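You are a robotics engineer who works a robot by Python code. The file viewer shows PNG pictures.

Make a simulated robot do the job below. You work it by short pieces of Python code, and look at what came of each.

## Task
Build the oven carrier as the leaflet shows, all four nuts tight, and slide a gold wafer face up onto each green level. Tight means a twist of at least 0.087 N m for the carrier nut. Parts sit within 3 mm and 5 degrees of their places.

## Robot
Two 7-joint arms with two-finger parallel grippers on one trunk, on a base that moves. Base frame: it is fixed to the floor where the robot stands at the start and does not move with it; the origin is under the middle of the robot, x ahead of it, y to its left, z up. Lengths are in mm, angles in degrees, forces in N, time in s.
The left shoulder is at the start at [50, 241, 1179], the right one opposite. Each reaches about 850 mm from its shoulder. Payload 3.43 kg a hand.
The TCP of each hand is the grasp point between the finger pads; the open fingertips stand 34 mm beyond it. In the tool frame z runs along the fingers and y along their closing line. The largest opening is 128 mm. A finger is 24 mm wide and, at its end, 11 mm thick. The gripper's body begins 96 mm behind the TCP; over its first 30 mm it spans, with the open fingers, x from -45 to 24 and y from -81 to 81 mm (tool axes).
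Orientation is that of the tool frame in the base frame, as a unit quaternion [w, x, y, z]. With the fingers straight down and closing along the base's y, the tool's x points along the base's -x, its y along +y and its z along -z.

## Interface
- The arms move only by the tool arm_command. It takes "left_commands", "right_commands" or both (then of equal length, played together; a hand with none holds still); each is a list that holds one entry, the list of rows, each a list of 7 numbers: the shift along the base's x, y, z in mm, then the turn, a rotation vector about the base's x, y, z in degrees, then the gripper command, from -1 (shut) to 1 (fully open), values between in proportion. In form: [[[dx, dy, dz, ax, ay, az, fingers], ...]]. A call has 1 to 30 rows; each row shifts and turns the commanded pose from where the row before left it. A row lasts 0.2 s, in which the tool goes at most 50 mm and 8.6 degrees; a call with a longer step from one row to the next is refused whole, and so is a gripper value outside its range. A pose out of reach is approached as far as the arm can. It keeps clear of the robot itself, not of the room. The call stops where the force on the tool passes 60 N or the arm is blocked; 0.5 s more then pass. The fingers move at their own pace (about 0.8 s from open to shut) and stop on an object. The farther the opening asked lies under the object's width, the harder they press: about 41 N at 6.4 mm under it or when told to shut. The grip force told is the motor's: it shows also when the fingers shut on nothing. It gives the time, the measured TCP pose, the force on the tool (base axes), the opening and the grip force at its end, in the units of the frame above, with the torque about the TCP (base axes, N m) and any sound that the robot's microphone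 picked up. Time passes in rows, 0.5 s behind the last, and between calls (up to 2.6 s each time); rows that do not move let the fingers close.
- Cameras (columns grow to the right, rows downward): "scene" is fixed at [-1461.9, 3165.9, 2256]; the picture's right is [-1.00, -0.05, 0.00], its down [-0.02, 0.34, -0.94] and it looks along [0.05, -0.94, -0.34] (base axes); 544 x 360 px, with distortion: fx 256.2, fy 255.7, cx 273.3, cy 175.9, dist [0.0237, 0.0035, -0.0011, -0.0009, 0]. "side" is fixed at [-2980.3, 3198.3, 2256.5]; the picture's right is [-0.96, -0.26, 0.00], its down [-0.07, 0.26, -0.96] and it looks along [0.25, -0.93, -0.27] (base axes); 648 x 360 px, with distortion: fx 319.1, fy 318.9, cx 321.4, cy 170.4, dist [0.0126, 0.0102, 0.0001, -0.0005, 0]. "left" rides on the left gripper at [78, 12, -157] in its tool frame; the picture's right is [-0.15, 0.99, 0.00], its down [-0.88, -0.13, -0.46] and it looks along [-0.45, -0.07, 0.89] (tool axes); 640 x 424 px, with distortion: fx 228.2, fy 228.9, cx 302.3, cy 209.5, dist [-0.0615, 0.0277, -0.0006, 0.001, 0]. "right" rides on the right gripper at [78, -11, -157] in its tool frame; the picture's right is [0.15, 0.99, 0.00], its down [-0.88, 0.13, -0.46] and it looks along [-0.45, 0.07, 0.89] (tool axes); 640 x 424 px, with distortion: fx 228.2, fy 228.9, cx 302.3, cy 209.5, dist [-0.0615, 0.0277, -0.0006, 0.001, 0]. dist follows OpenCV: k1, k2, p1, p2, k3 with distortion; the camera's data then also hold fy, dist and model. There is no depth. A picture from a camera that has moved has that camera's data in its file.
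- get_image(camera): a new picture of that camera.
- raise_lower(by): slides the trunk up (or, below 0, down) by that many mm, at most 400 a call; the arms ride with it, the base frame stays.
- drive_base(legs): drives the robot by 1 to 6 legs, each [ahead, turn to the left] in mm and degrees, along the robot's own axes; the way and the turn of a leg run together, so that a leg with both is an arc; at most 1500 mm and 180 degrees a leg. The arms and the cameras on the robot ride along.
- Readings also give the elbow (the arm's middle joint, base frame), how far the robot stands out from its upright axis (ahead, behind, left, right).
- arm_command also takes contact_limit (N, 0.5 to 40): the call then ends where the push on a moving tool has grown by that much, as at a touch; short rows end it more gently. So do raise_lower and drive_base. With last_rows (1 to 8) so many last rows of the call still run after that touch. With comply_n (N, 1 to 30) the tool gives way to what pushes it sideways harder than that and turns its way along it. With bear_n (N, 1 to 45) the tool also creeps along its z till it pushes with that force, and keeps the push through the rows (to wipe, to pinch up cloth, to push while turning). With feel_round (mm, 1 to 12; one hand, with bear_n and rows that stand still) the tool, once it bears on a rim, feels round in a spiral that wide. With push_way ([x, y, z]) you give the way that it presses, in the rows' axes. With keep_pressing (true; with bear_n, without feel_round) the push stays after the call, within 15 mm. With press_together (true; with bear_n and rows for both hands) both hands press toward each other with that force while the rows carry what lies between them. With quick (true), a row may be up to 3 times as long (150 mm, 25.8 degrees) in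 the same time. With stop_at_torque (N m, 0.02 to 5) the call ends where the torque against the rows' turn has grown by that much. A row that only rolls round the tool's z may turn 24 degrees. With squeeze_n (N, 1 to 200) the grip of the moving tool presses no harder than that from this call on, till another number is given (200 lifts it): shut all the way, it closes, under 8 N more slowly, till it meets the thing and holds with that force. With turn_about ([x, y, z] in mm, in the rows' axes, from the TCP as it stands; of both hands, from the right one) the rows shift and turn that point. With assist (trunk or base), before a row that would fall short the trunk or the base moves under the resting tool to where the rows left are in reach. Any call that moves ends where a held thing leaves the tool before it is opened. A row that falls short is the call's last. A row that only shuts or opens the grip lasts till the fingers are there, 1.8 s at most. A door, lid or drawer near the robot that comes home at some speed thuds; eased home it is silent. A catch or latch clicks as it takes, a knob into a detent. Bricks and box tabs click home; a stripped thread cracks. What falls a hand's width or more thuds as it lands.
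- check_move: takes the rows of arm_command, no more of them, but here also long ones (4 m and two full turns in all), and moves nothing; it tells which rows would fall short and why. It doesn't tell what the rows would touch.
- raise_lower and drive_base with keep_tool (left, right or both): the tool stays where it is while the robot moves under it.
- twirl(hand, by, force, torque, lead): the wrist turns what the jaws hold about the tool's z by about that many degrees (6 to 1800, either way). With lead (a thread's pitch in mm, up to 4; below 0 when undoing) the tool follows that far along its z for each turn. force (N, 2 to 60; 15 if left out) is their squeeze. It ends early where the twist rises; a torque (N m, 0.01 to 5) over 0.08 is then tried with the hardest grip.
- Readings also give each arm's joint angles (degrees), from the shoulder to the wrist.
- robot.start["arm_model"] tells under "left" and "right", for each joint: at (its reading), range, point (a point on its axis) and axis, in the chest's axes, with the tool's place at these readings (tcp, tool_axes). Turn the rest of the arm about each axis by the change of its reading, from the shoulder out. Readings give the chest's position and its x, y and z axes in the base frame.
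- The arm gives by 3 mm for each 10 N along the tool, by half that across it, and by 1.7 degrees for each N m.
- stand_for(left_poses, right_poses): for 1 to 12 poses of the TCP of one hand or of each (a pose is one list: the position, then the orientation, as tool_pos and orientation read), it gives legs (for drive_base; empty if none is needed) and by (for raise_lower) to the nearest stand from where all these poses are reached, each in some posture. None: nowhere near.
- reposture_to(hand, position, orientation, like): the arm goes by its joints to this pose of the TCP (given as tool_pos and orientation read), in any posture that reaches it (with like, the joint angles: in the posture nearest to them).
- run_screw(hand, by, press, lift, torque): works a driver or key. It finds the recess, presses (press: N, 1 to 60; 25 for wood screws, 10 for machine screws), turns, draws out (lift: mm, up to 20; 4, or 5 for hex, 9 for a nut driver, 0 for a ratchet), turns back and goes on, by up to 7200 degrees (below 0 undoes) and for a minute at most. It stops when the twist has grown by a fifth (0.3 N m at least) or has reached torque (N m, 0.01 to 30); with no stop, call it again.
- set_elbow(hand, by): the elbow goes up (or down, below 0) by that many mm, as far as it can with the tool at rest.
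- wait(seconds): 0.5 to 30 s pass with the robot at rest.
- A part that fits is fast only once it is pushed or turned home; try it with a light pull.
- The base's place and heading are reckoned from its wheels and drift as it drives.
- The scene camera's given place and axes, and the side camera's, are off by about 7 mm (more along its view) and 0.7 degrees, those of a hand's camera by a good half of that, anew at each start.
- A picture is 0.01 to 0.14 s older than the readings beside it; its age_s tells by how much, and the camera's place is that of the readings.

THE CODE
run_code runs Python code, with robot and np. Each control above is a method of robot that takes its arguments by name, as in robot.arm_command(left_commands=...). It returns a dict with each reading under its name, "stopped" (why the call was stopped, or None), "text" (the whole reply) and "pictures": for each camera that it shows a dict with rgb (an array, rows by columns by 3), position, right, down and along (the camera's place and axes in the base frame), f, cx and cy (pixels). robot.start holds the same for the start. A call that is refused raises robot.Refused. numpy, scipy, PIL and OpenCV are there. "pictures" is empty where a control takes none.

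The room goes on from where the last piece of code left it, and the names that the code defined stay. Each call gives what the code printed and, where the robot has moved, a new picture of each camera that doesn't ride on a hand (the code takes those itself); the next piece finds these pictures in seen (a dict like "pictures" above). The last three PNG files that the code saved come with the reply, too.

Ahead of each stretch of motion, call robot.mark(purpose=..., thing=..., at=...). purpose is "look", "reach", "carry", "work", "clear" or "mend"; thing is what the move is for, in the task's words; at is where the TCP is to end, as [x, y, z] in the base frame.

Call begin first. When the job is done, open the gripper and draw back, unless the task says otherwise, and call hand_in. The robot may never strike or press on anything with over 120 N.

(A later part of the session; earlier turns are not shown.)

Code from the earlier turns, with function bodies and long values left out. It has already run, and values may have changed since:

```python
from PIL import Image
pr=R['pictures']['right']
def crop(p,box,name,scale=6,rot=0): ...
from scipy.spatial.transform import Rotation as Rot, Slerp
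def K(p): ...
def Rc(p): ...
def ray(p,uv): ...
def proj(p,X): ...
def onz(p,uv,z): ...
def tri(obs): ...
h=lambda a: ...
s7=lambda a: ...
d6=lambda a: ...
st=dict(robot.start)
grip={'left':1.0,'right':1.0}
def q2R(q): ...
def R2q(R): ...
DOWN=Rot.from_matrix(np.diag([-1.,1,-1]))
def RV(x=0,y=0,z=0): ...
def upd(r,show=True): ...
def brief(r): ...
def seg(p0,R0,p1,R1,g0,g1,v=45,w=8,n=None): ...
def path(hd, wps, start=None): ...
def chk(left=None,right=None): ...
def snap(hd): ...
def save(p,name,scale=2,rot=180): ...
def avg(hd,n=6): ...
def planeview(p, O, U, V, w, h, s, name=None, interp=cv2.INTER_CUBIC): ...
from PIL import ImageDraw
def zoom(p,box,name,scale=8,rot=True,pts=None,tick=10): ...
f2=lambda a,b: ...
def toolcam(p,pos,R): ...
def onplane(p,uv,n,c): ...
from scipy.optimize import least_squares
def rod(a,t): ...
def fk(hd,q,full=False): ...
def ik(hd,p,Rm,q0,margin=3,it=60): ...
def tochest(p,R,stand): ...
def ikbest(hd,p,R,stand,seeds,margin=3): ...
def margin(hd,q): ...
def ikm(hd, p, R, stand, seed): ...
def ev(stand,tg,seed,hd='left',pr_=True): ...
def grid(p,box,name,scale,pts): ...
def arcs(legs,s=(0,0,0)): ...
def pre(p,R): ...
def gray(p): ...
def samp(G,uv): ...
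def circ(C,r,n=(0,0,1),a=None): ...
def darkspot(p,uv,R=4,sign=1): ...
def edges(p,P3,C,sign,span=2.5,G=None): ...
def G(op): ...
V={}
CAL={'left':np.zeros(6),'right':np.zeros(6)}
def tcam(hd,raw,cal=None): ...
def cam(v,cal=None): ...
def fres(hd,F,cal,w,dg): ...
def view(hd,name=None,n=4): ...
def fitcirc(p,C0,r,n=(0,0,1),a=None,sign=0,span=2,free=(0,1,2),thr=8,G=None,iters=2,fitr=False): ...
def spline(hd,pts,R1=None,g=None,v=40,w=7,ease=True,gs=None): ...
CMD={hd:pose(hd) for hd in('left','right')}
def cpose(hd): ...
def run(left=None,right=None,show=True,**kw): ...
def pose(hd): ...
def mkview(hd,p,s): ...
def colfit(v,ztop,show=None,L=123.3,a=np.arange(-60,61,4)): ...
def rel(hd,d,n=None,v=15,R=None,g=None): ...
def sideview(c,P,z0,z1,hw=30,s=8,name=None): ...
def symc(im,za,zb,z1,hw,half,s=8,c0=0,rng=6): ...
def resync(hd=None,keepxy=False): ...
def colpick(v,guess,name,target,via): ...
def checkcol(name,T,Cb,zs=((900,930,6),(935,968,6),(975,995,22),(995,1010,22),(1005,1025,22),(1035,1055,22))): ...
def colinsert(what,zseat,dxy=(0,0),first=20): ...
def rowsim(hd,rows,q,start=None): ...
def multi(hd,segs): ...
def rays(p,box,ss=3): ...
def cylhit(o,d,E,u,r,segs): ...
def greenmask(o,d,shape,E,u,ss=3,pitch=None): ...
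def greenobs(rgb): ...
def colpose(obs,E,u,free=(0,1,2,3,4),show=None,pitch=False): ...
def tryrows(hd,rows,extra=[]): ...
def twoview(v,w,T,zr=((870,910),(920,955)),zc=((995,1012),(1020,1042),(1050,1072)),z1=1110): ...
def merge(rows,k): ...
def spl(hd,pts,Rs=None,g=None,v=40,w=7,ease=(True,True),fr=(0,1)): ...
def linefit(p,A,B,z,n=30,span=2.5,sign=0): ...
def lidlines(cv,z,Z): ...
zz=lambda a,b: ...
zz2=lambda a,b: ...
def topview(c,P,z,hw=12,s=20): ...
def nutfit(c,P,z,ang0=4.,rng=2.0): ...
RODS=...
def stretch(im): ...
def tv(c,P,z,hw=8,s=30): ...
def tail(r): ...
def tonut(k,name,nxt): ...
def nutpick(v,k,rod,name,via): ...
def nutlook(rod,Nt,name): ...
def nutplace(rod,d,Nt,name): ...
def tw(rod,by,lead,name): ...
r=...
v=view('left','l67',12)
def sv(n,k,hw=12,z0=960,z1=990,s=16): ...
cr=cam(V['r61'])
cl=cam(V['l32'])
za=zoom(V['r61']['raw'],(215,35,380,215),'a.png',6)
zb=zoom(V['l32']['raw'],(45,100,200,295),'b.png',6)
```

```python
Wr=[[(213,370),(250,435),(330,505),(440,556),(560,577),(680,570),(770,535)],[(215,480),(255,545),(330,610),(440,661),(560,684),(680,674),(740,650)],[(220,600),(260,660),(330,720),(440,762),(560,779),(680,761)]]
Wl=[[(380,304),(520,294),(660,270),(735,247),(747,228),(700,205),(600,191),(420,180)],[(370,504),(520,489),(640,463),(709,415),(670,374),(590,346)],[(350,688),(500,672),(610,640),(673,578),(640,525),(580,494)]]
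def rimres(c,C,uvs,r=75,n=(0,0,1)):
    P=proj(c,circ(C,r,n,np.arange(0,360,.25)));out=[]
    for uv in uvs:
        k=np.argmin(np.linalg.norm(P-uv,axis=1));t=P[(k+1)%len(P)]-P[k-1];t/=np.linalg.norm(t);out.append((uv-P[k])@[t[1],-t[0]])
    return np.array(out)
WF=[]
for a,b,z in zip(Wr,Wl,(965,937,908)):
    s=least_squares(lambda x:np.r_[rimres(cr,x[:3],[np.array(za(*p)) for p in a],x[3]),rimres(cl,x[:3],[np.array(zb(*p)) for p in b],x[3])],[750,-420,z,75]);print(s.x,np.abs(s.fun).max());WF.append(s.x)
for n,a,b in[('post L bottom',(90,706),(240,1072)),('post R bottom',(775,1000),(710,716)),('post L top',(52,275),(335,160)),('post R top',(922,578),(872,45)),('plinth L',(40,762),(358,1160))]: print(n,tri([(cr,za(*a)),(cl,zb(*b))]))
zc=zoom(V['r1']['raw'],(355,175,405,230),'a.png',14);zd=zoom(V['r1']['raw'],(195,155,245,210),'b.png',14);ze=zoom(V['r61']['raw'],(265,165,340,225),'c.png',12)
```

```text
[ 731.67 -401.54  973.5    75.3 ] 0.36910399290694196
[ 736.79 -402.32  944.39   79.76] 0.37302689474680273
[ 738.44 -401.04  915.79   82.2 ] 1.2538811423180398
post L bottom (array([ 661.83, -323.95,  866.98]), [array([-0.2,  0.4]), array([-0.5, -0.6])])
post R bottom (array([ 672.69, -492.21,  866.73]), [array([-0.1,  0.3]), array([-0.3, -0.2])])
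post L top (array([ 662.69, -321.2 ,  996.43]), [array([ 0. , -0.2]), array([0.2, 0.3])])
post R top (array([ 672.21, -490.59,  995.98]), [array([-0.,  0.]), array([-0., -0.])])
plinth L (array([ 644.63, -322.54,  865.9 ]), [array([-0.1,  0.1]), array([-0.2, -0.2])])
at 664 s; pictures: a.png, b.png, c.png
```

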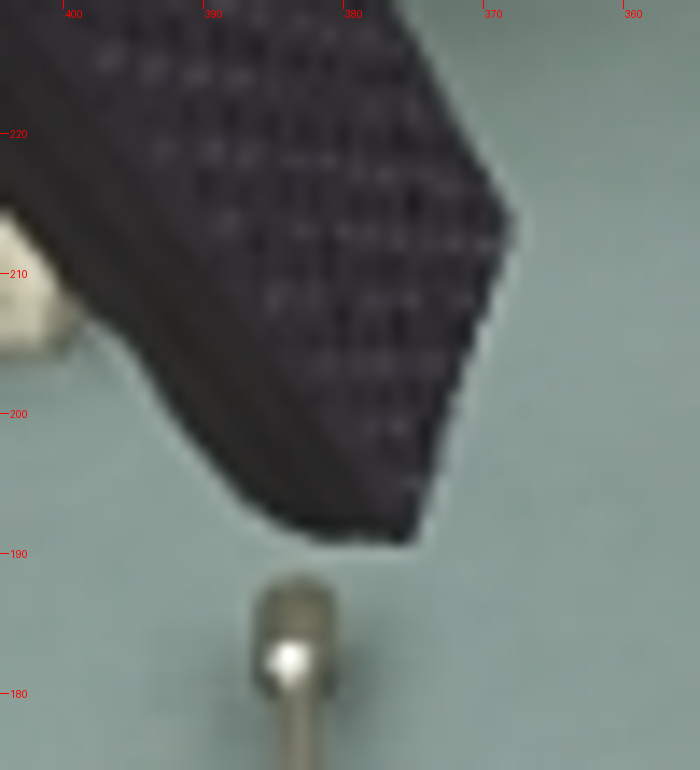

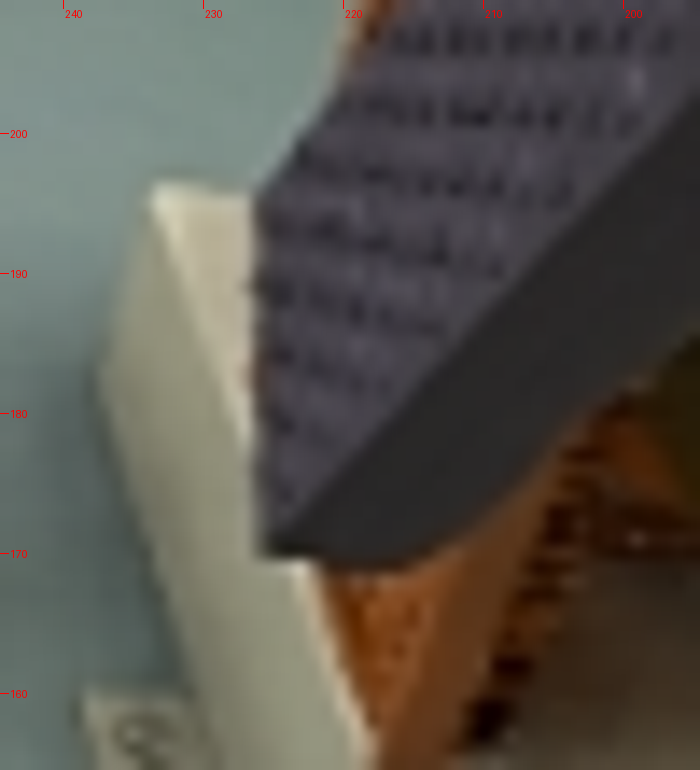

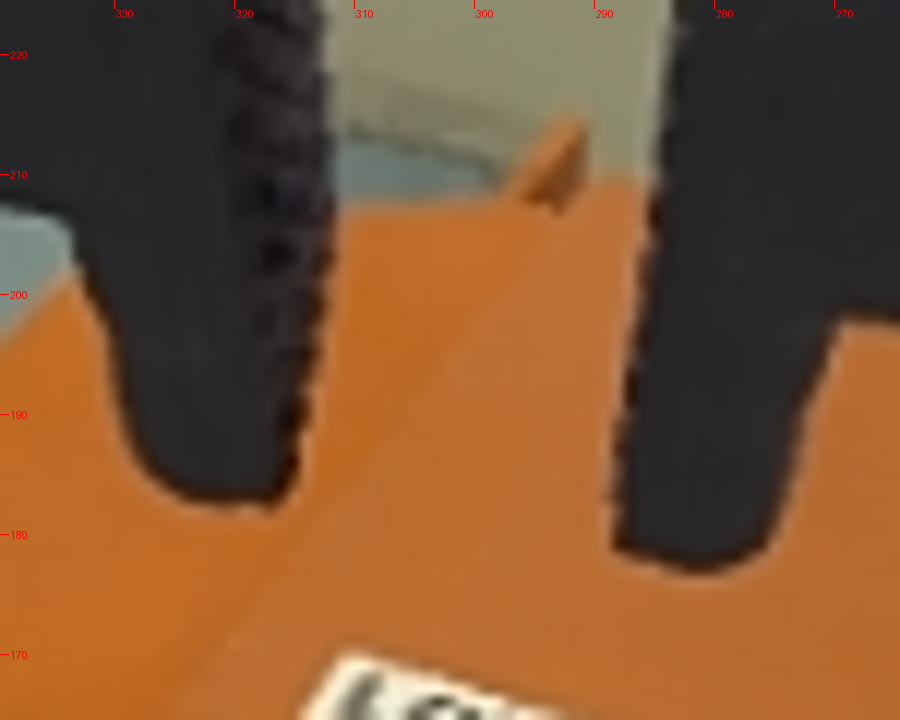

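```python
FRt_=[(128.2,1,1,zc(414,544)),(128.2,1,-1,zc(515,222)),(128.2,-1,1,zd(258,555)),(128.2,-1,-1,zd(255,202)),(22.1,1,1,ze(285,505)),(22.1,-1,1,ze(611,549))]
t=tcam('right',pr,np.zeros(6))
for op,sy,sx,uv in FRt_: print(op,onplane(t,uv,[0,0,1],34))
z35=lambda a,b:((910-a)/7+340-.5,(1120-b)/7+130-.5)
WP=[('FL',z35(77,458)),('RL',z35(434,381)),('FR',z35(590,608))]
def res(x):
    c=cam(V['r13'],x[:6]);return np.r_[fres('right',FRt_,x[:6],11.41,0.73)/0.3,np.concatenate([proj(c,RODS[k])[0]-uv for k,uv in WP])/0.7,x[:3]/2.5,x[3:6]/0.25]
s=least_squares(res,np.zeros(6));print(s.x,s.fun);CAL['right']=s.x
cr=cam(V['r61']);WF=[]
for a,b,z in zip(Wr,Wl,(973,944,916)):
    s=least_squares(lambda x:np.r_[rimres(cr,x[:3],[np.array(za(*p)) for p in a]),rimres(cl,x[:3],[np.array(zb(*p)) for p in b])],[735,-402,z]);print(s.x,np.abs(s.fun).max());WF.append(s.x)
P=[tri([(cr,za(*a)),(cl,zb(*b))])[0] for a,b in[((90,706),(240,1072)),((775,1000),(710,716)),((52,275),(335,160)),((922,578),(872,45))]];print(np.array(P))
print(np.degrees(np.arctan2(P[1][0]-P[0][0],P[0][1]-P[1][1])),np.degrees(np.arctan2(P[3][0]-P[2][0],P[2][1]-P[3][1])))
RH={'camR':Rot.from_matrix(np.array([[0,-1,0],[0,0,-1],[1,0,0.]]).T),'camL':Rot.from_matrix(np.array([[0,1,0],[0,0,1],[1,0,0.]]).T)}
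for stand in[(51,-47,-15.6,1179),(51,-47,-15.6,1100),(100,-60,-15.6,1179)]:
  for nm,Rh in RH.items():
    print(stand,nm);q=st['right_joint angles']
    for p in([610,-410,973],[645,-408,916],[490,-418,916],[545,-160,884],[668,-150,884],[668,-150,944]):
        q,e=ikm('right',p,RV(z=4)*Rh,stand,q);print('  ',p,q.round(),round(e,1),(RV(z=stand[2]).apply(fk('right',q,True)[2][3])+[stand[0],stand[1],stand[3]]).round())
```

```text
128.2 [ 8.74 65.21 34.  ]
128.2 [-14.92  65.16  34.  ]
128.2 [  8.76 -67.45  34.  ]
128.2 [-15.13 -67.31  34.  ]
22.1 [ 8.57 11.15 34.  ]
22.1 [  8.46 -12.92  34.  ]
[ 2.13  0.81  4.52 -0.15 -0.24  0.07] [ 0.05  0.16  0.54 -1.03  0.34  1.3   0.02 -0.78 -0.37 -0.11 -0.44 -0.35 -0.29  1.02 -0.32  0.37  0.32  1.19  0.85  0.32  1.81 -0.6  -0.97  0.26]
[ 729.96 -400.88  973.51] 1.3028989475257404
[ 730.55 -402.07  944.42] 1.3096329374902327
[ 729.64 -400.84  916.19] 2.02380201523542
[[ 661.36 -323.53  867.23]
 [ 671.52 -489.52  867.73]
 [ 662.01 -321.2   995.73]
 [ 670.76 -488.26  995.46]]
3.5000421803800235 2.9991749816015822
(51, -47, -15.6, 1179) camR
   [610, -410, 973] [ 104.   49. -122.  106. -164.   33. -172.] 98.1 [ 178. -565. 1220.]
   [645, -408, 916] [  95.   41. -120.   92. -164.   28. -172.] 108.7 [ 219. -542. 1191.]
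   [490, -418, 916] [ 111.   62. -133.  125. -164.   39. -172.] 130.6 [ 109. -591. 1221.]
   [545, -160, 884] [  96.  -18. -147.  103. -164.   96. -119.] 54.0 [ 344. -267. 1193.]
   [668, -150, 884] [  93.  -19. -147.   76. -164.   72. -127.] 55.0 [ 344. -266. 1176.]
   [668, -150, 944] [ 102.  -18. -147.   85. -164.   73. -123.] 40.8 [ 341. -269. 1224.]
(51, -47, -15.6, 1179) camL
   [610, -410, 973] [  11.   14.   -5.  101. -134.   23. -118.] 0.0 [  90. -383.  887.]
   [645, -408, 916] [  16.   13.  -11.   85. -112.   13. -142.] 0.0 [ 112. -385.  893.]
   [490, -418, 916] [ -13.   31.   -7.  113. -120.    4. -122.] 0.0 [ -46. -434.  914.]
   [545, -160, 884] [ -14.  -17.  -20.  101. -143.    5. -148.] 0.1 [   9. -183.  889.]
   [668, -150, 884] [  10.  -22.  -15.   74. -140.    0. -148.] 0.1 [ 134. -193.  902.]
   [668, -150, 944] [  10.  -23.  -15.   84. -164.   10. -125.] 10.8 [ 135. -190.  903.]
(51, -47, -15.6, 1100) camR
   [610, -410, 973] [ 112.   53. -123.  111. -164.   34. -172.] 74.8 [ 154. -572. 1166.]
   [645, -408, 916] [ 103.   45. -120.   99. -164.   31. -172.] 88.1 [ 197. -554. 1143.]
   [490, -418, 916] [ 126.   67. -140.  132. -164.   39. -172.] 104.2 [  73. -594. 1166.]
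   [545, -160, 884] [ 110.  -18. -147.  114. -164.   96. -113.] 30.7 [ 333. -263. 1182.]
   [668, -150, 884] [ 105.  -18. -147.   87. -164.   73. -122.] 36.5 [ 338. -270. 1161.]
   [668, -150, 944] [ 115.  -17. -147.   93. -164.   71. -119.] 23.9 [ 324. -271. 1209.]
(51, -47, -15.6, 1100) camL
   [610, -410, 973] [  17.    8.    1.  109. -143.   39. -112.] 0.1 [ 128. -365.  813.]
   [645, -408, 916] [  18.    7.   -1.   96. -135.   29. -124.] 0.0 [ 135. -357.  813.]
   [490, -418, 916] [  -9.   12.    9.  124. -126.   33. -124.] 0.0 [ -10. -352.  798.]
   [545, -160, 884] [ -15.  -23.  -21.  113. -164.   18. -132.] 5.5 [  15. -155.  822.]
   [668, -150, 884] [  11.  -23.  -15.   86. -164.   12. -124.] 14.7 [ 137. -191.  825.]
   [668, -150, 944] [  14.  -23.  -15.   93. -164.   21. -123.] 26.7 [ 151. -194.  829.]
(100, -60, -15.6, 1179) camR
   [610, -410, 973] [ 108.   54. -124.  118. -164.   40. -172.] 103.1 [ 200. -590. 1227.]
   [645, -408, 916] [  98.   46. -122.  105. -164.   36. -172.] 115.2 [ 243. -571. 1201.]
   [490, -418, 916] [ 118.   66. -140.  135. -164.   45. -172.] 137.6 [ 132. -609. 1228.]
   [545, -160, 884] [  94.  -21. -147.  110. -164.  105. -117.] 48.3 [ 391. -266. 1184.]
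   [668, -150, 884] [  94.  -20. -147.   87. -164.   82. -123.] 50.6 [ 392. -271. 1184.]
   [668, -150, 944] [ 104.  -20. -147.   95. -164.   82. -119.] 34.6 [ 387. -272. 1234.]
(100, -60, -15.6, 1179) camL
   [610, -410, 973] [  46.   60.  -77.  111.  -51.  -37. -154.] 0.0 [ 138. -588. 1062.]
   [645, -408, 916] [  47.   51.  -82.   97.  -63.  -37. -142.] 0.0 [ 174. -567. 1037.]
   [490, -418, 916] [  34.   72.  -87.  120.  -75.  -50. -137.] 0.0 [  69. -601. 1084.]
   [545, -160, 884] [  54.   20. -114.  107.  -49.  -84. -161.] 0.1 [ 285. -455.  996.]
   [668, -150, 884] [  68.    7. -120.   85.  -34.  -74. -146.] 0.0 [ 350. -402. 1051.]
   [668, -150, 944] [  78.    8. -122.   95.  -24.  -77. -148.] 0.0 [ 366. -411. 1106.]
at 664 s; pictures: none, as the robot has not moved
```

```python
rng=np.random.default_rng(0)
seq=[[610,-410,973],[645,-408,916],[490,-418,916],[490,-418,973],[545,-160,884],[668,-150,884],[668,-150,944]]
def fam(stand,Rh,seed):
    q=seed;out=[]
    for p in seq:
        q,e=ikm('right',p,RV(z=4)*Rh,stand,q);out.append((q,e))
    return min(margin('right',q).min() if e<1 else -e for q,e in out),out
for stand in[(51,-47,-15.6,1179),(60,-50,5,1179),(70,-50,20,1179)]:
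  for nm,Rh in RH.items():
    res_=[]
    for seed in([60,40,-80,100,-40,-60,30],[60,40,-80,100,-40,-60,-140],[60,40,-80,100,130,60,30],[60,40,-80,100,130,60,-140],[10,10,-10,100,-130,30,-130],[10,10,-10,100,-130,30,50],[10,10,-10,100,0,-20,0],[10,20,0,100,90,30,0]):
        m,out=fam(stand,Rh,np.array(seed,float));res_.append((m,out))
    res_.sort(key=lambda a:-a[0]);print(stand,nm)
    for m,out in res_[:3]: print('   ',round(m,1),out[0][0].round(),out[2][0].round(),out[4][0].round(),out[5][0].round())
```

```text
(51, -47, -15.6, 1179) camR
    22.6 [ 17.  34. -26. 101.  -2. -13. -51.] [ -5.  51. -27. 113. -78. -18.  30.] [  1.   7. -44. 101. -71. -26. -15.] [ 29.   4. -58.  74. -67. -33.   4.]
    22.6 [ 20.  38. -31. 101. -16. -14. -32.] [ -4.  51. -28. 113. -78. -18.  30.] [  1.   7. -44. 101. -71. -26. -15.] [ 29.   4. -58.  74. -67. -33.   4.]
    22.6 [ 17.  33. -25. 101.   1. -13. -54.] [ -5.  50. -26. 113. -77. -16.  29.] [  1.   7. -44. 101. -71. -26. -15.] [ 29.   4. -58.  74. -67. -33.   4.]
(51, -47, -15.6, 1179) camL
    22.5 [ 35.  50. -56. 101. 134.  23.  13.] [ 19.  64. -60. 113. 105.  36.  40.] [ 16.  18. -64. 101. 114.  44.  -2.] [ 35.   7. -68.  74. 118.  39.   9.]
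    22.5 [ 35.  50. -56. 101. 134.  23.  13.] [ 19.  64. -60. 113. 105.  36.  40.] [ 16.  18. -64. 101. 114.  44.  -2.] [ 35.   7. -68.  74. 118.  39.   9.]
    22.5 [ 55.  54. -83. 101. 128.  34.  32.] [ 43.  67. -89. 113. 108.  46.  45.] [ 34.  23. -85. 101. 122.  60.   8.] [ 40.   8. -75.  74. 122.  44.  13.]
(60, -50, 5, 1179) camR
    11.5 [  6.  83. -45. 118. -58. -48.  42.] [-14.  89. -53. 123. -76. -71.  53.] [-16.  14. -29. 115. -80. -33.  -7.] [  3.   7. -24.  96. -70. -26. -14.]
    11.5 [  42.   85.  -83.  118.  122.   51. -135.] [  14.   89.  -81.  123.  104.   72. -126.] [  47.   40. -107.  115.  128.   92. -160.] [  62.   32. -110.   96.  142.   79. -149.]
    11.5 [ 39.  85. -81. 118. -58. -51.  45.] [ 11.  89. -79. 123. -76. -72.  54.] [  1.  32. -52. 115. -71. -57.   1.] [ 12.  20. -41.  96. -65. -41.  -3.]
(60, -50, 5, 1179) camL
    11.5 [-23.  52.   5. 118. 134.  20.   5.] [-50.  38.  15. 123.  72.  18.  56.] [-20.   7. -23. 115.  97.  25. -10.] [  3.   7. -24.  96. 110.  26. -14.]
    11.5 [  1.  83. -39. 118. 121.  47.  41.] [-18.  89. -49. 123. 104.  71.  53.] [-18.  11. -26. 115.  99.  29.  -9.] [  3.   7. -24.  96. 110.  26. -14.]
    11.5 [ 40.  85. -81. 118. 122.  51.  45.] [ 12.  89. -79. 123. 104.  72.  54.] [  2.  33. -54. 115. 109.  58.   2.] [ 13.  21. -42.  96. 116.  42.  -2.]
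(70, -50, 20, 1179) camR
    10.1 [ -3. 106. -64. 125. -61. -79.  65.] [  29.   96. -118.  124.  -78.  -96.   62.] [ 13.  52. -77. 123. -66. -91.  15.] [ 22.  50. -66. 109. -54. -74.  17.]
    10.1 [ 17. 104. -81. 125. -63. -74.  62.] [  29.   96. -118.  124.  -78.  -96.   62.] [ 13.  52. -77. 123. -66. -91.  15.] [ 22.  50. -66. 109. -54. -74.  17.]
    9.2 [  22.  104.  -85.  125.  117.   73. -119.] [  29.   96. -118.  124.  102.   96. -118.] [  21.   53.  -86.  123.  117.   95. -163.] [  53.   51. -106.  109.  138.   89. -149.]
(70, -50, 20, 1179) camL
    10.1 [ 17. 104. -81. 125. 117.  74.  62.] [  29.   96. -118.  124.  102.   96.   62.] [ 11.  52. -74. 123. 113.  90.  14.] [ 20.  49. -64. 109. 125.  73.  16.]
    10.1 [ -6. 106. -62. 125. 119.  80.  65.] [  29.   96. -118.  124.  102.   96.   62.] [ 11.  52. -74. 123. 113.  90.  14.] [ 20.  49. -64. 109. 125.  73.  16.]
    9.2 [  19.  104.  -83.  125.  -63.  -73. -118.] [  29.   96. -118.  124.  -78.  -96. -118.] [  21.   53.  -86.  123.  -63.  -96. -163.] [  54.   51. -108.  109.  -42.  -90. -149.]
at 664 s; pictures: none, as the robot has not moved
```

```python
robot.mark(purpose='clear',thing='last nut',at=[737,-228,1040])
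g=grip['left'];run([[0,0,10,0,0,0,g],[0,0,22,0,0,0,g]]);view('left','l68',8)
robot.mark(purpose='reach',thing='first gold wafer',at=[610,-409,916])
r=robot.drive_base(legs=[[-255,7]]);upd(r);resync();print(r['robot x, y, heading'],r['chest position'],r['chest axes'][0])
Ro=RV(z=-18)*RV(y=-68)*DOWN;Po=np.array([555,25,1000.])-Ro.apply([78,10,-156]);print(Po)
p0,R0=pose('left')
rows=spl('left',[p0+[70,70,10],Po+[-50,10,15],Po],Ro,v=36,w=7);print(len(rows),tryrows('left',rows))
v=view('left','l69');w=view('right','r69');save(v['raw'],'l.png');save(w['raw'],'r.png')
```

```text
t 664.9 stopped: None
  left [738.0, -228.1, 1039.8] err [ 0.9  0.  -0.1] [-0.07 -0.22 -0.11] F [0.6, -0.2, 0.5] M [0.01, -0.01, -0.02] op 17.4 gf 0.1
t 667.0 stopped: None
  left [495.0, -120.6, 1039.2] [0.001, 0.268, 0.963, -0.004] F [0.6, 0.3, 0.8] M [-0.02, 0.0, 0.01] op 17.4 gf 0.1
  right [417.8, -317.7, 1090.8] [0.297, -0.203, 0.931, 0.064] F [-0.2, -0.2, 0.4] M [0.02, 0.03, 0.0] op 22.1 gf 0.0
[38.8, -59.9, -8.3] [39.4, -60.6, 1173.0] [0.9892, -0.1463, 0.0003]
[ 717.26  -38.24 1013.88]
12 every row is in reach
at 667 s; pictures: scene, side, l.png, r.png
```

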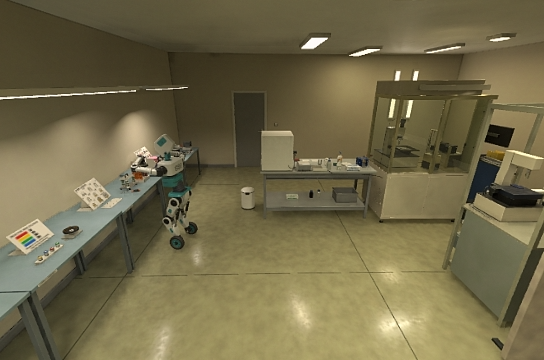

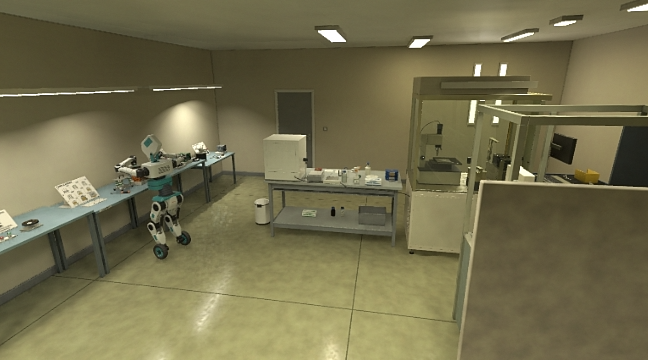

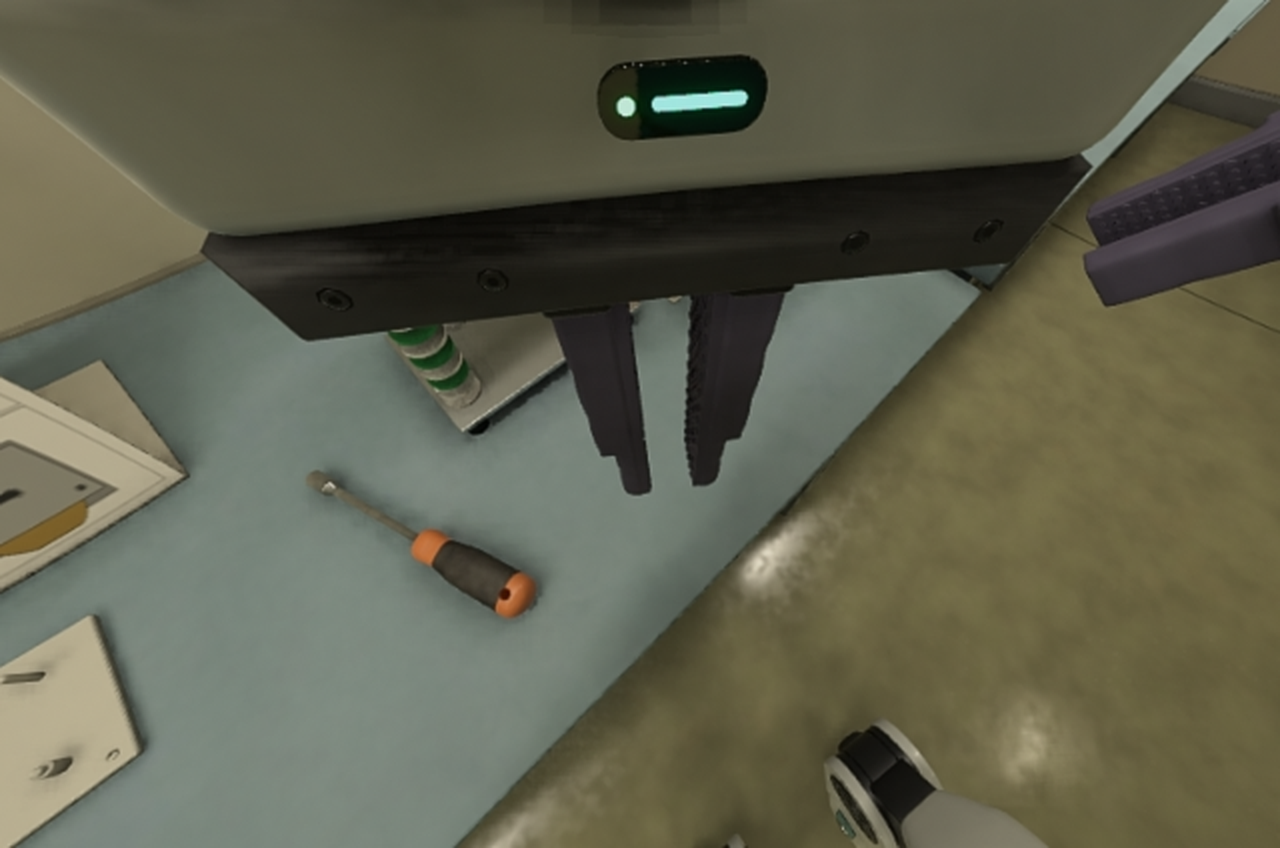

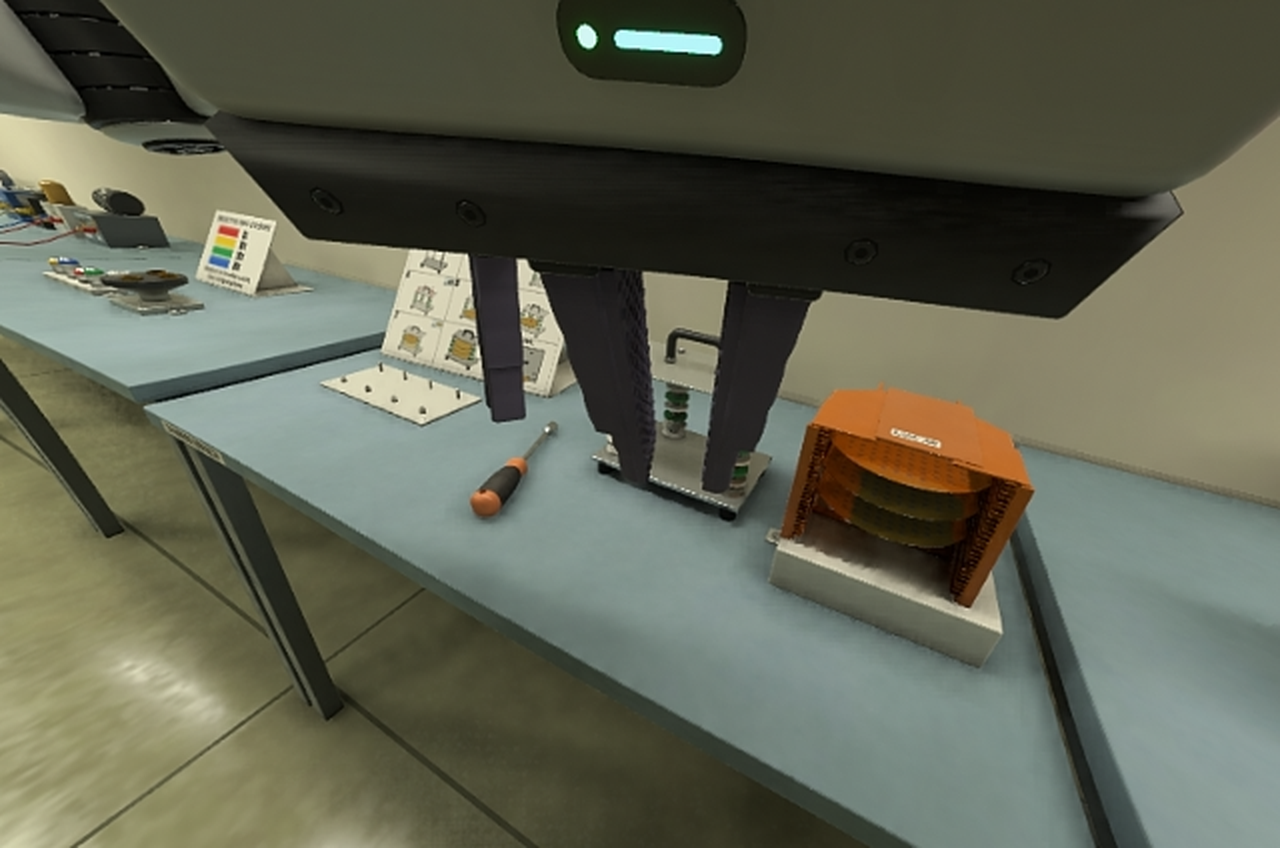

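```python
Ro=RV(z=-20)*RV(y=-68)*DOWN;Po=np.array([545,45,1000.])-Ro.apply([78,10,-156]);print(Po)
rows=spl('left',[p0+[70,70,12],Po+[-50,8,15],Po],Ro,v=36,w=7);tx=tryrows('left',rows);print(tx)
if 'every row' in tx:
    robot.mark(purpose='look',thing='the four nuts, seated or not',at=Po.tolist());run(rows);print(st['left_joint angles'],st['left_elbow'])
    v=view('left','l70',16);save(v['raw'],'l.png')
    Image.fromarray(np.hstack([stretch(sideview(cam(v),RODS[k],960,988,hw=14,s=13)[0]) for k in('FL','RL','RR','FR')])).save('a.png')
```

```text
[ 704.95  -23.86 1013.88]
every row is in reach
t 670.0 stopped: None
  left [705.3, -22.2, 1013.5] err [ 0.35  1.66 -0.38] [ 0.33  0.72 -0.28] F [0.4, 1.3, 0.6] M [0.0, 0.03, -0.02] op 17.4 gf 0.1
[80.0, 42.9, -89.2, 105.9, -162.9, 53.3, -103.0] [388.3, 329.6, 1128.6]
at 670 s; pictures: scene, side, l.png, a.png
```

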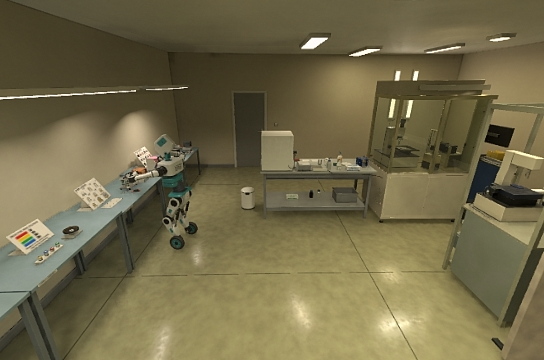

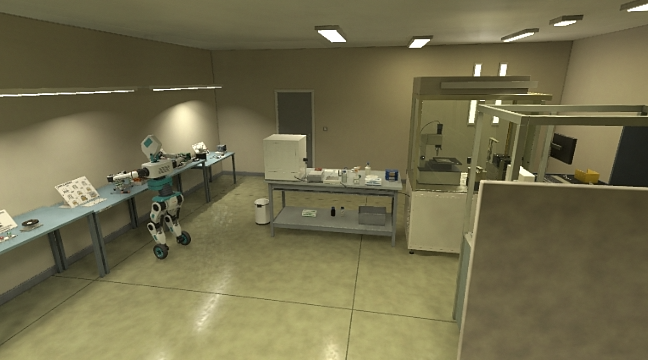

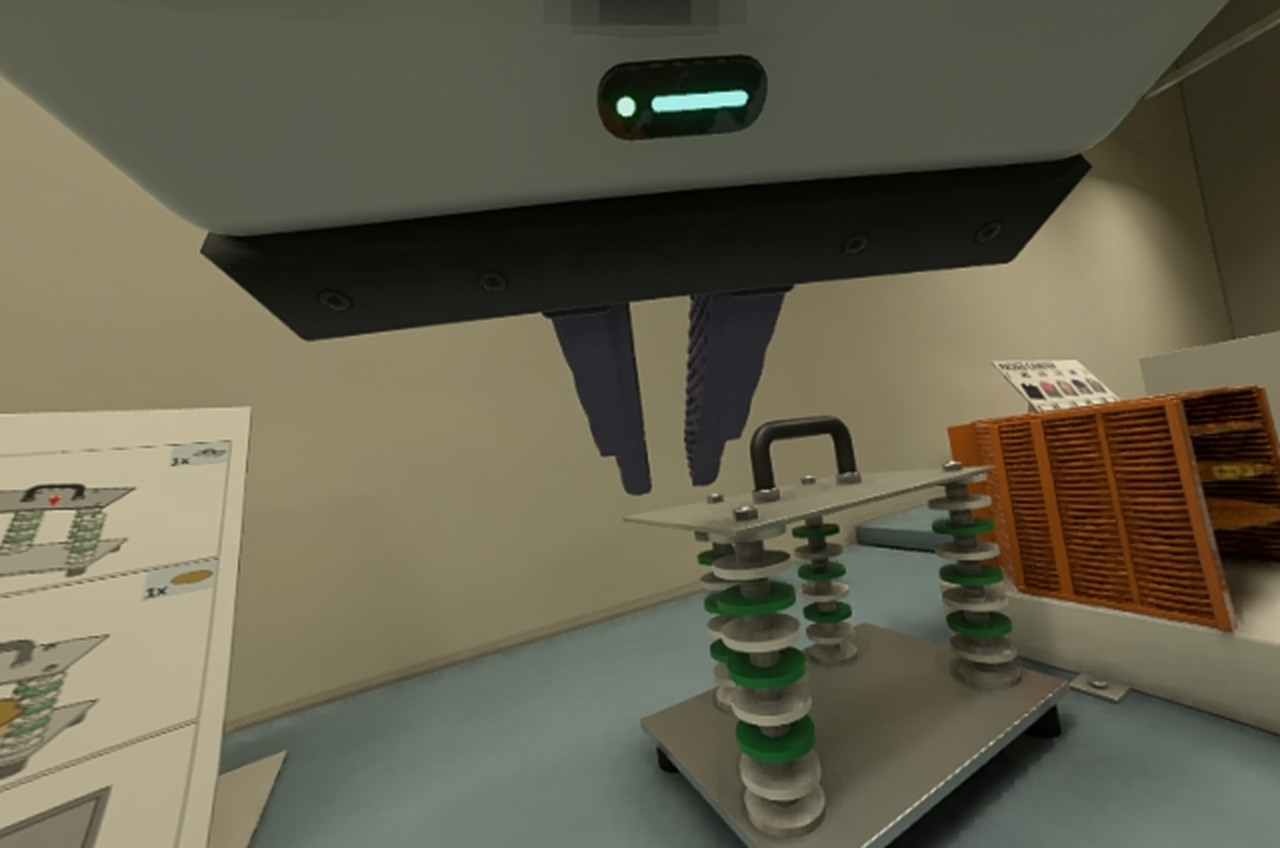

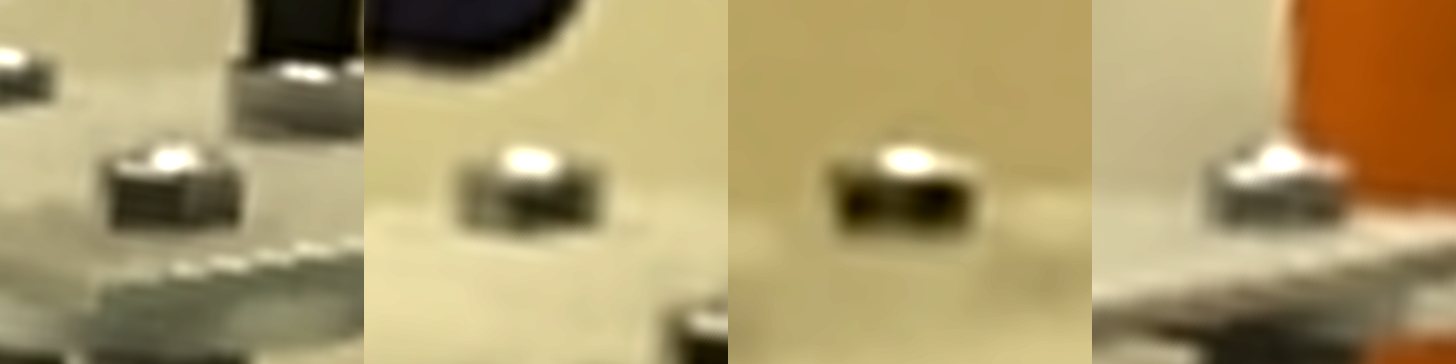

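```python
ST=(39.4,-60.6,-8.4,st['chest position'][2]);print(st['chest position'])
Rw=RV(z=3.3)*RH['camR']
for P1 in([500,-414,975],[540,-412,960]):
    pc,Rm=tochest(P1,Rw,ST)
    f=lambda q:np.r_[pc-fk('right',q)[0],200*Rot.from_matrix(Rm@fk('right',q)[1].T).as_rotvec(),q[2]+65]
    q1=least_squares(f,[30,65,-65,110,-60,-40,30]).x;q0=np.array(st['right_joint angles']);print(P1,q0,q1)
    for s in np.linspace(0,1,9):
        P,R,pts,_=fk('right',q0+(q1-q0)*s,True);W=lambda x:(RV(z=ST[2]).apply(x)+[ST[0],ST[1],ST[3]]).round()
        print('  ',W(P),'tip',W(P+R[:,2]*34),'wrist',W(pts[5]),'elbow',W(pts[3]))
```

```text
[40.2, -60.7, 1170.9]
[500, -414, 975] [  91.5   70.3  -64.5  134.5  -89.6   78.9 -146.8] [ 26.33  76.88 -65.   126.1  -56.93 -45.46  31.07]
   [ 417. -317. 1092.] tip [ 434. -309. 1064.] wrist [ 293. -374. 1284.] elbow [ 132. -607. 1183.]
   [ 421. -270. 1075.] tip [ 438. -253. 1050.] wrist [ 309. -383. 1249.] elbow [ 128. -608. 1166.]
   [ 428. -235. 1071.] tip [ 444. -212. 1051.] wrist [ 321. -391. 1211.] elbow [ 122. -609. 1150.]
   [ 442. -218. 1074.] tip [ 458. -191. 1060.] wrist [ 326. -399. 1171.] elbow [ 114. -609. 1136.]
   [ 462. -221. 1076.] tip [ 481. -194. 1069.] wrist [ 326. -406. 1130.] elbow [ 104. -609. 1124.]
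   [ 485. -245. 1070.] tip [ 508. -221. 1067.] wrist [ 319. -413. 1089.] elbow [  93. -609. 1114.]
   [ 504. -289. 1051.] tip [ 532. -270. 1051.] wrist [ 307. -418. 1049.] elbow [  81. -609. 1106.]
   [ 512. -347. 1018.] tip [ 544. -336. 1019.] wrist [ 288. -423. 1011.] elbow [  69. -608. 1100.]
   [ 500. -414.  975.] tip [ 534. -412.  975.] wrist [ 264. -428.  975.] elbow [  56. -608. 1096.]
[540, -412, 960] [  91.5   70.3  -64.5  134.5  -89.6   78.9 -146.8] [ 30.02  69.42 -65.   117.97 -55.26 -41.5   28.81]
   [ 417. -317. 1092.] tip [ 434. -309. 1064.] wrist [ 293. -374. 1284.] elbow [ 132. -607. 1183.]
   [ 426. -269. 1078.] tip [ 442. -252. 1053.] wrist [ 314. -382. 1252.] elbow [ 133. -607. 1166.]
   [ 438. -233. 1076.] tip [ 453. -211. 1056.] wrist [ 330. -390. 1216.] elbow [ 132. -606. 1150.]
   [ 457. -216. 1080.] tip [ 473. -189. 1066.] wrist [ 342. -398. 1176.] elbow [ 128. -606. 1134.]
   [ 482. -219. 1081.] tip [ 502. -192. 1074.] wrist [ 347. -405. 1134.] elbow [ 123. -605. 1118.]
   [ 511. -243. 1073.] tip [ 534. -219. 1070.] wrist [ 346. -411. 1091.] elbow [ 115. -603. 1103.]
   [ 536. -286. 1050.] tip [ 564. -267. 1050.] wrist [ 339. -417. 1046.] elbow [ 106. -602. 1089.]
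   [ 548. -344. 1011.] tip [ 580. -333. 1012.] wrist [ 325. -422. 1002.] elbow [  95. -600. 1077.]
   [ 540. -412.  960.] tip [ 574. -410.  960.] wrist [ 304. -426.  960.] elbow [  82. -598. 1066.]
at 670 s; pictures: none, as the robot has not moved
```

```python
robot.mark(purpose='reach',thing='first gold wafer',at=[545,-412,950])
P1=np.array([545,-412,950.])
r=robot.reposture_to(hand='right',position=P1.tolist(),orientation=R2q(Rw),like=[30,68,-65,117,-55,-41,29]);upd(r);CMD['right']=(P1,Rw);print(r['right_joint angles'],r['chest position'])
w=view('right','r71',8);v=view('left','l71',8)
def rsave(w,name,box=None,scale=2):
    im=Image.fromarray(w['raw']['rgb']);im=im.resize((im.width*scale,im.height*scale),Image.LANCZOS).rotate(-90,expand=True);im.save(name)
rsave(w,'r.png')
```

```text
t 674.1 stopped: None
  left [703.7, -22.4, 1013.7] [0.545, 0.146, 0.82, -0.097] F [0.1, 0.9, -1.0] M [-0.02, -0.01, -0.05] op 17.4 gf 0.1
  right [544.3, -411.2, 950.1] [0.517, -0.513, 0.485, -0.485] F [-0.1, 0.5, 0.1] M [-0.02, 0.0, 0.02] op 22.1 gf 0.0
[26.8, 67.2, -62.2, 115.5, -57.9, -40.4, 29.8] [40.5, -60.3, 1174.0]
at 674 s; pictures: scene, side, r.png
```

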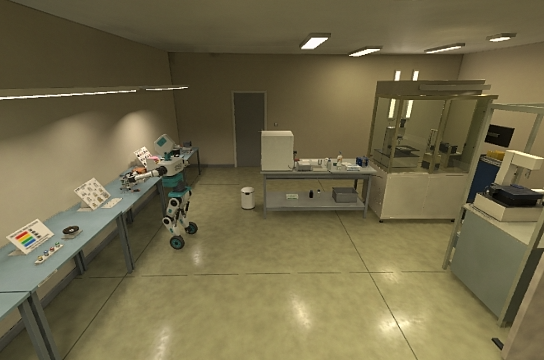

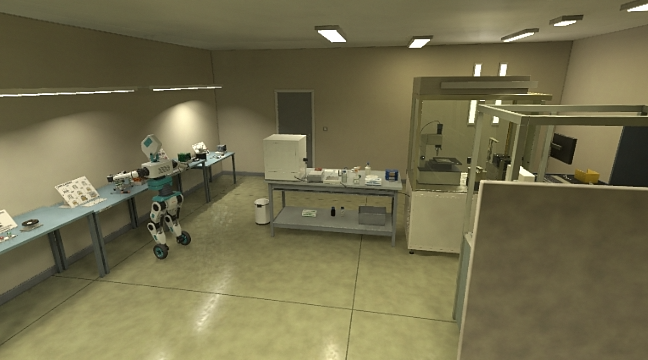

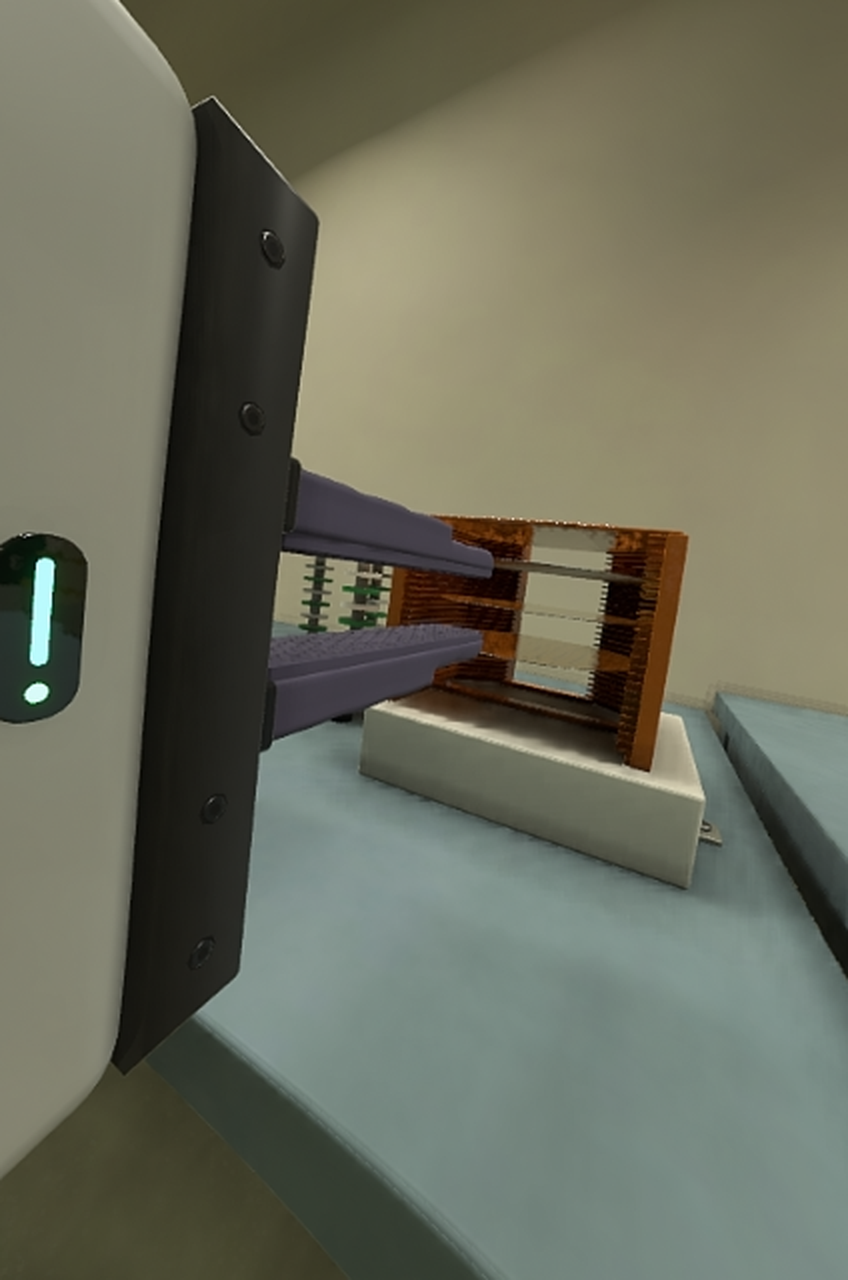

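```python
def zoomR(p,box,name,scale=6,pts=None):
    # upright view for the level right hand; returns picture->raw pixel map
    x0,y0,x1,y1=box;im=Image.fromarray(p['rgb']).crop(box).resize(((x1-x0)*scale,(y1-y0)*scale),Image.BICUBIC).rotate(-90,expand=True);W,H=im.size;d=ImageDraw.Draw(im)
    if pts is not None:
        for u,v_ in pts:
            a,b=W-(v_-y0+.5)*scale,(u-x0+.5)*scale;d.line([a-3,b,a+3,b],fill=(255,0,255));d.line([a,b-3,a,b+3],fill=(255,0,255))
    im.save(name);return lambda a,b:(b/scale+x0-.5,(W-a)/scale+y0-.5)
cw=cam(w);cv=cam(v)
pts=np.vstack([P]+[circ(x,75,a=np.arange(90,271,15)) for x in WF])
zr=zoomR(w['raw'],(245,60,450,255),'a.png',6,proj(cw,pts))
zl=zoom(v['raw'],(0,90,180,240),'b.png',6,pts=proj(cv,np.vstack([pts,RODS['FR']])))
```

```text
at 674 s; pictures: a.png, b.png
```

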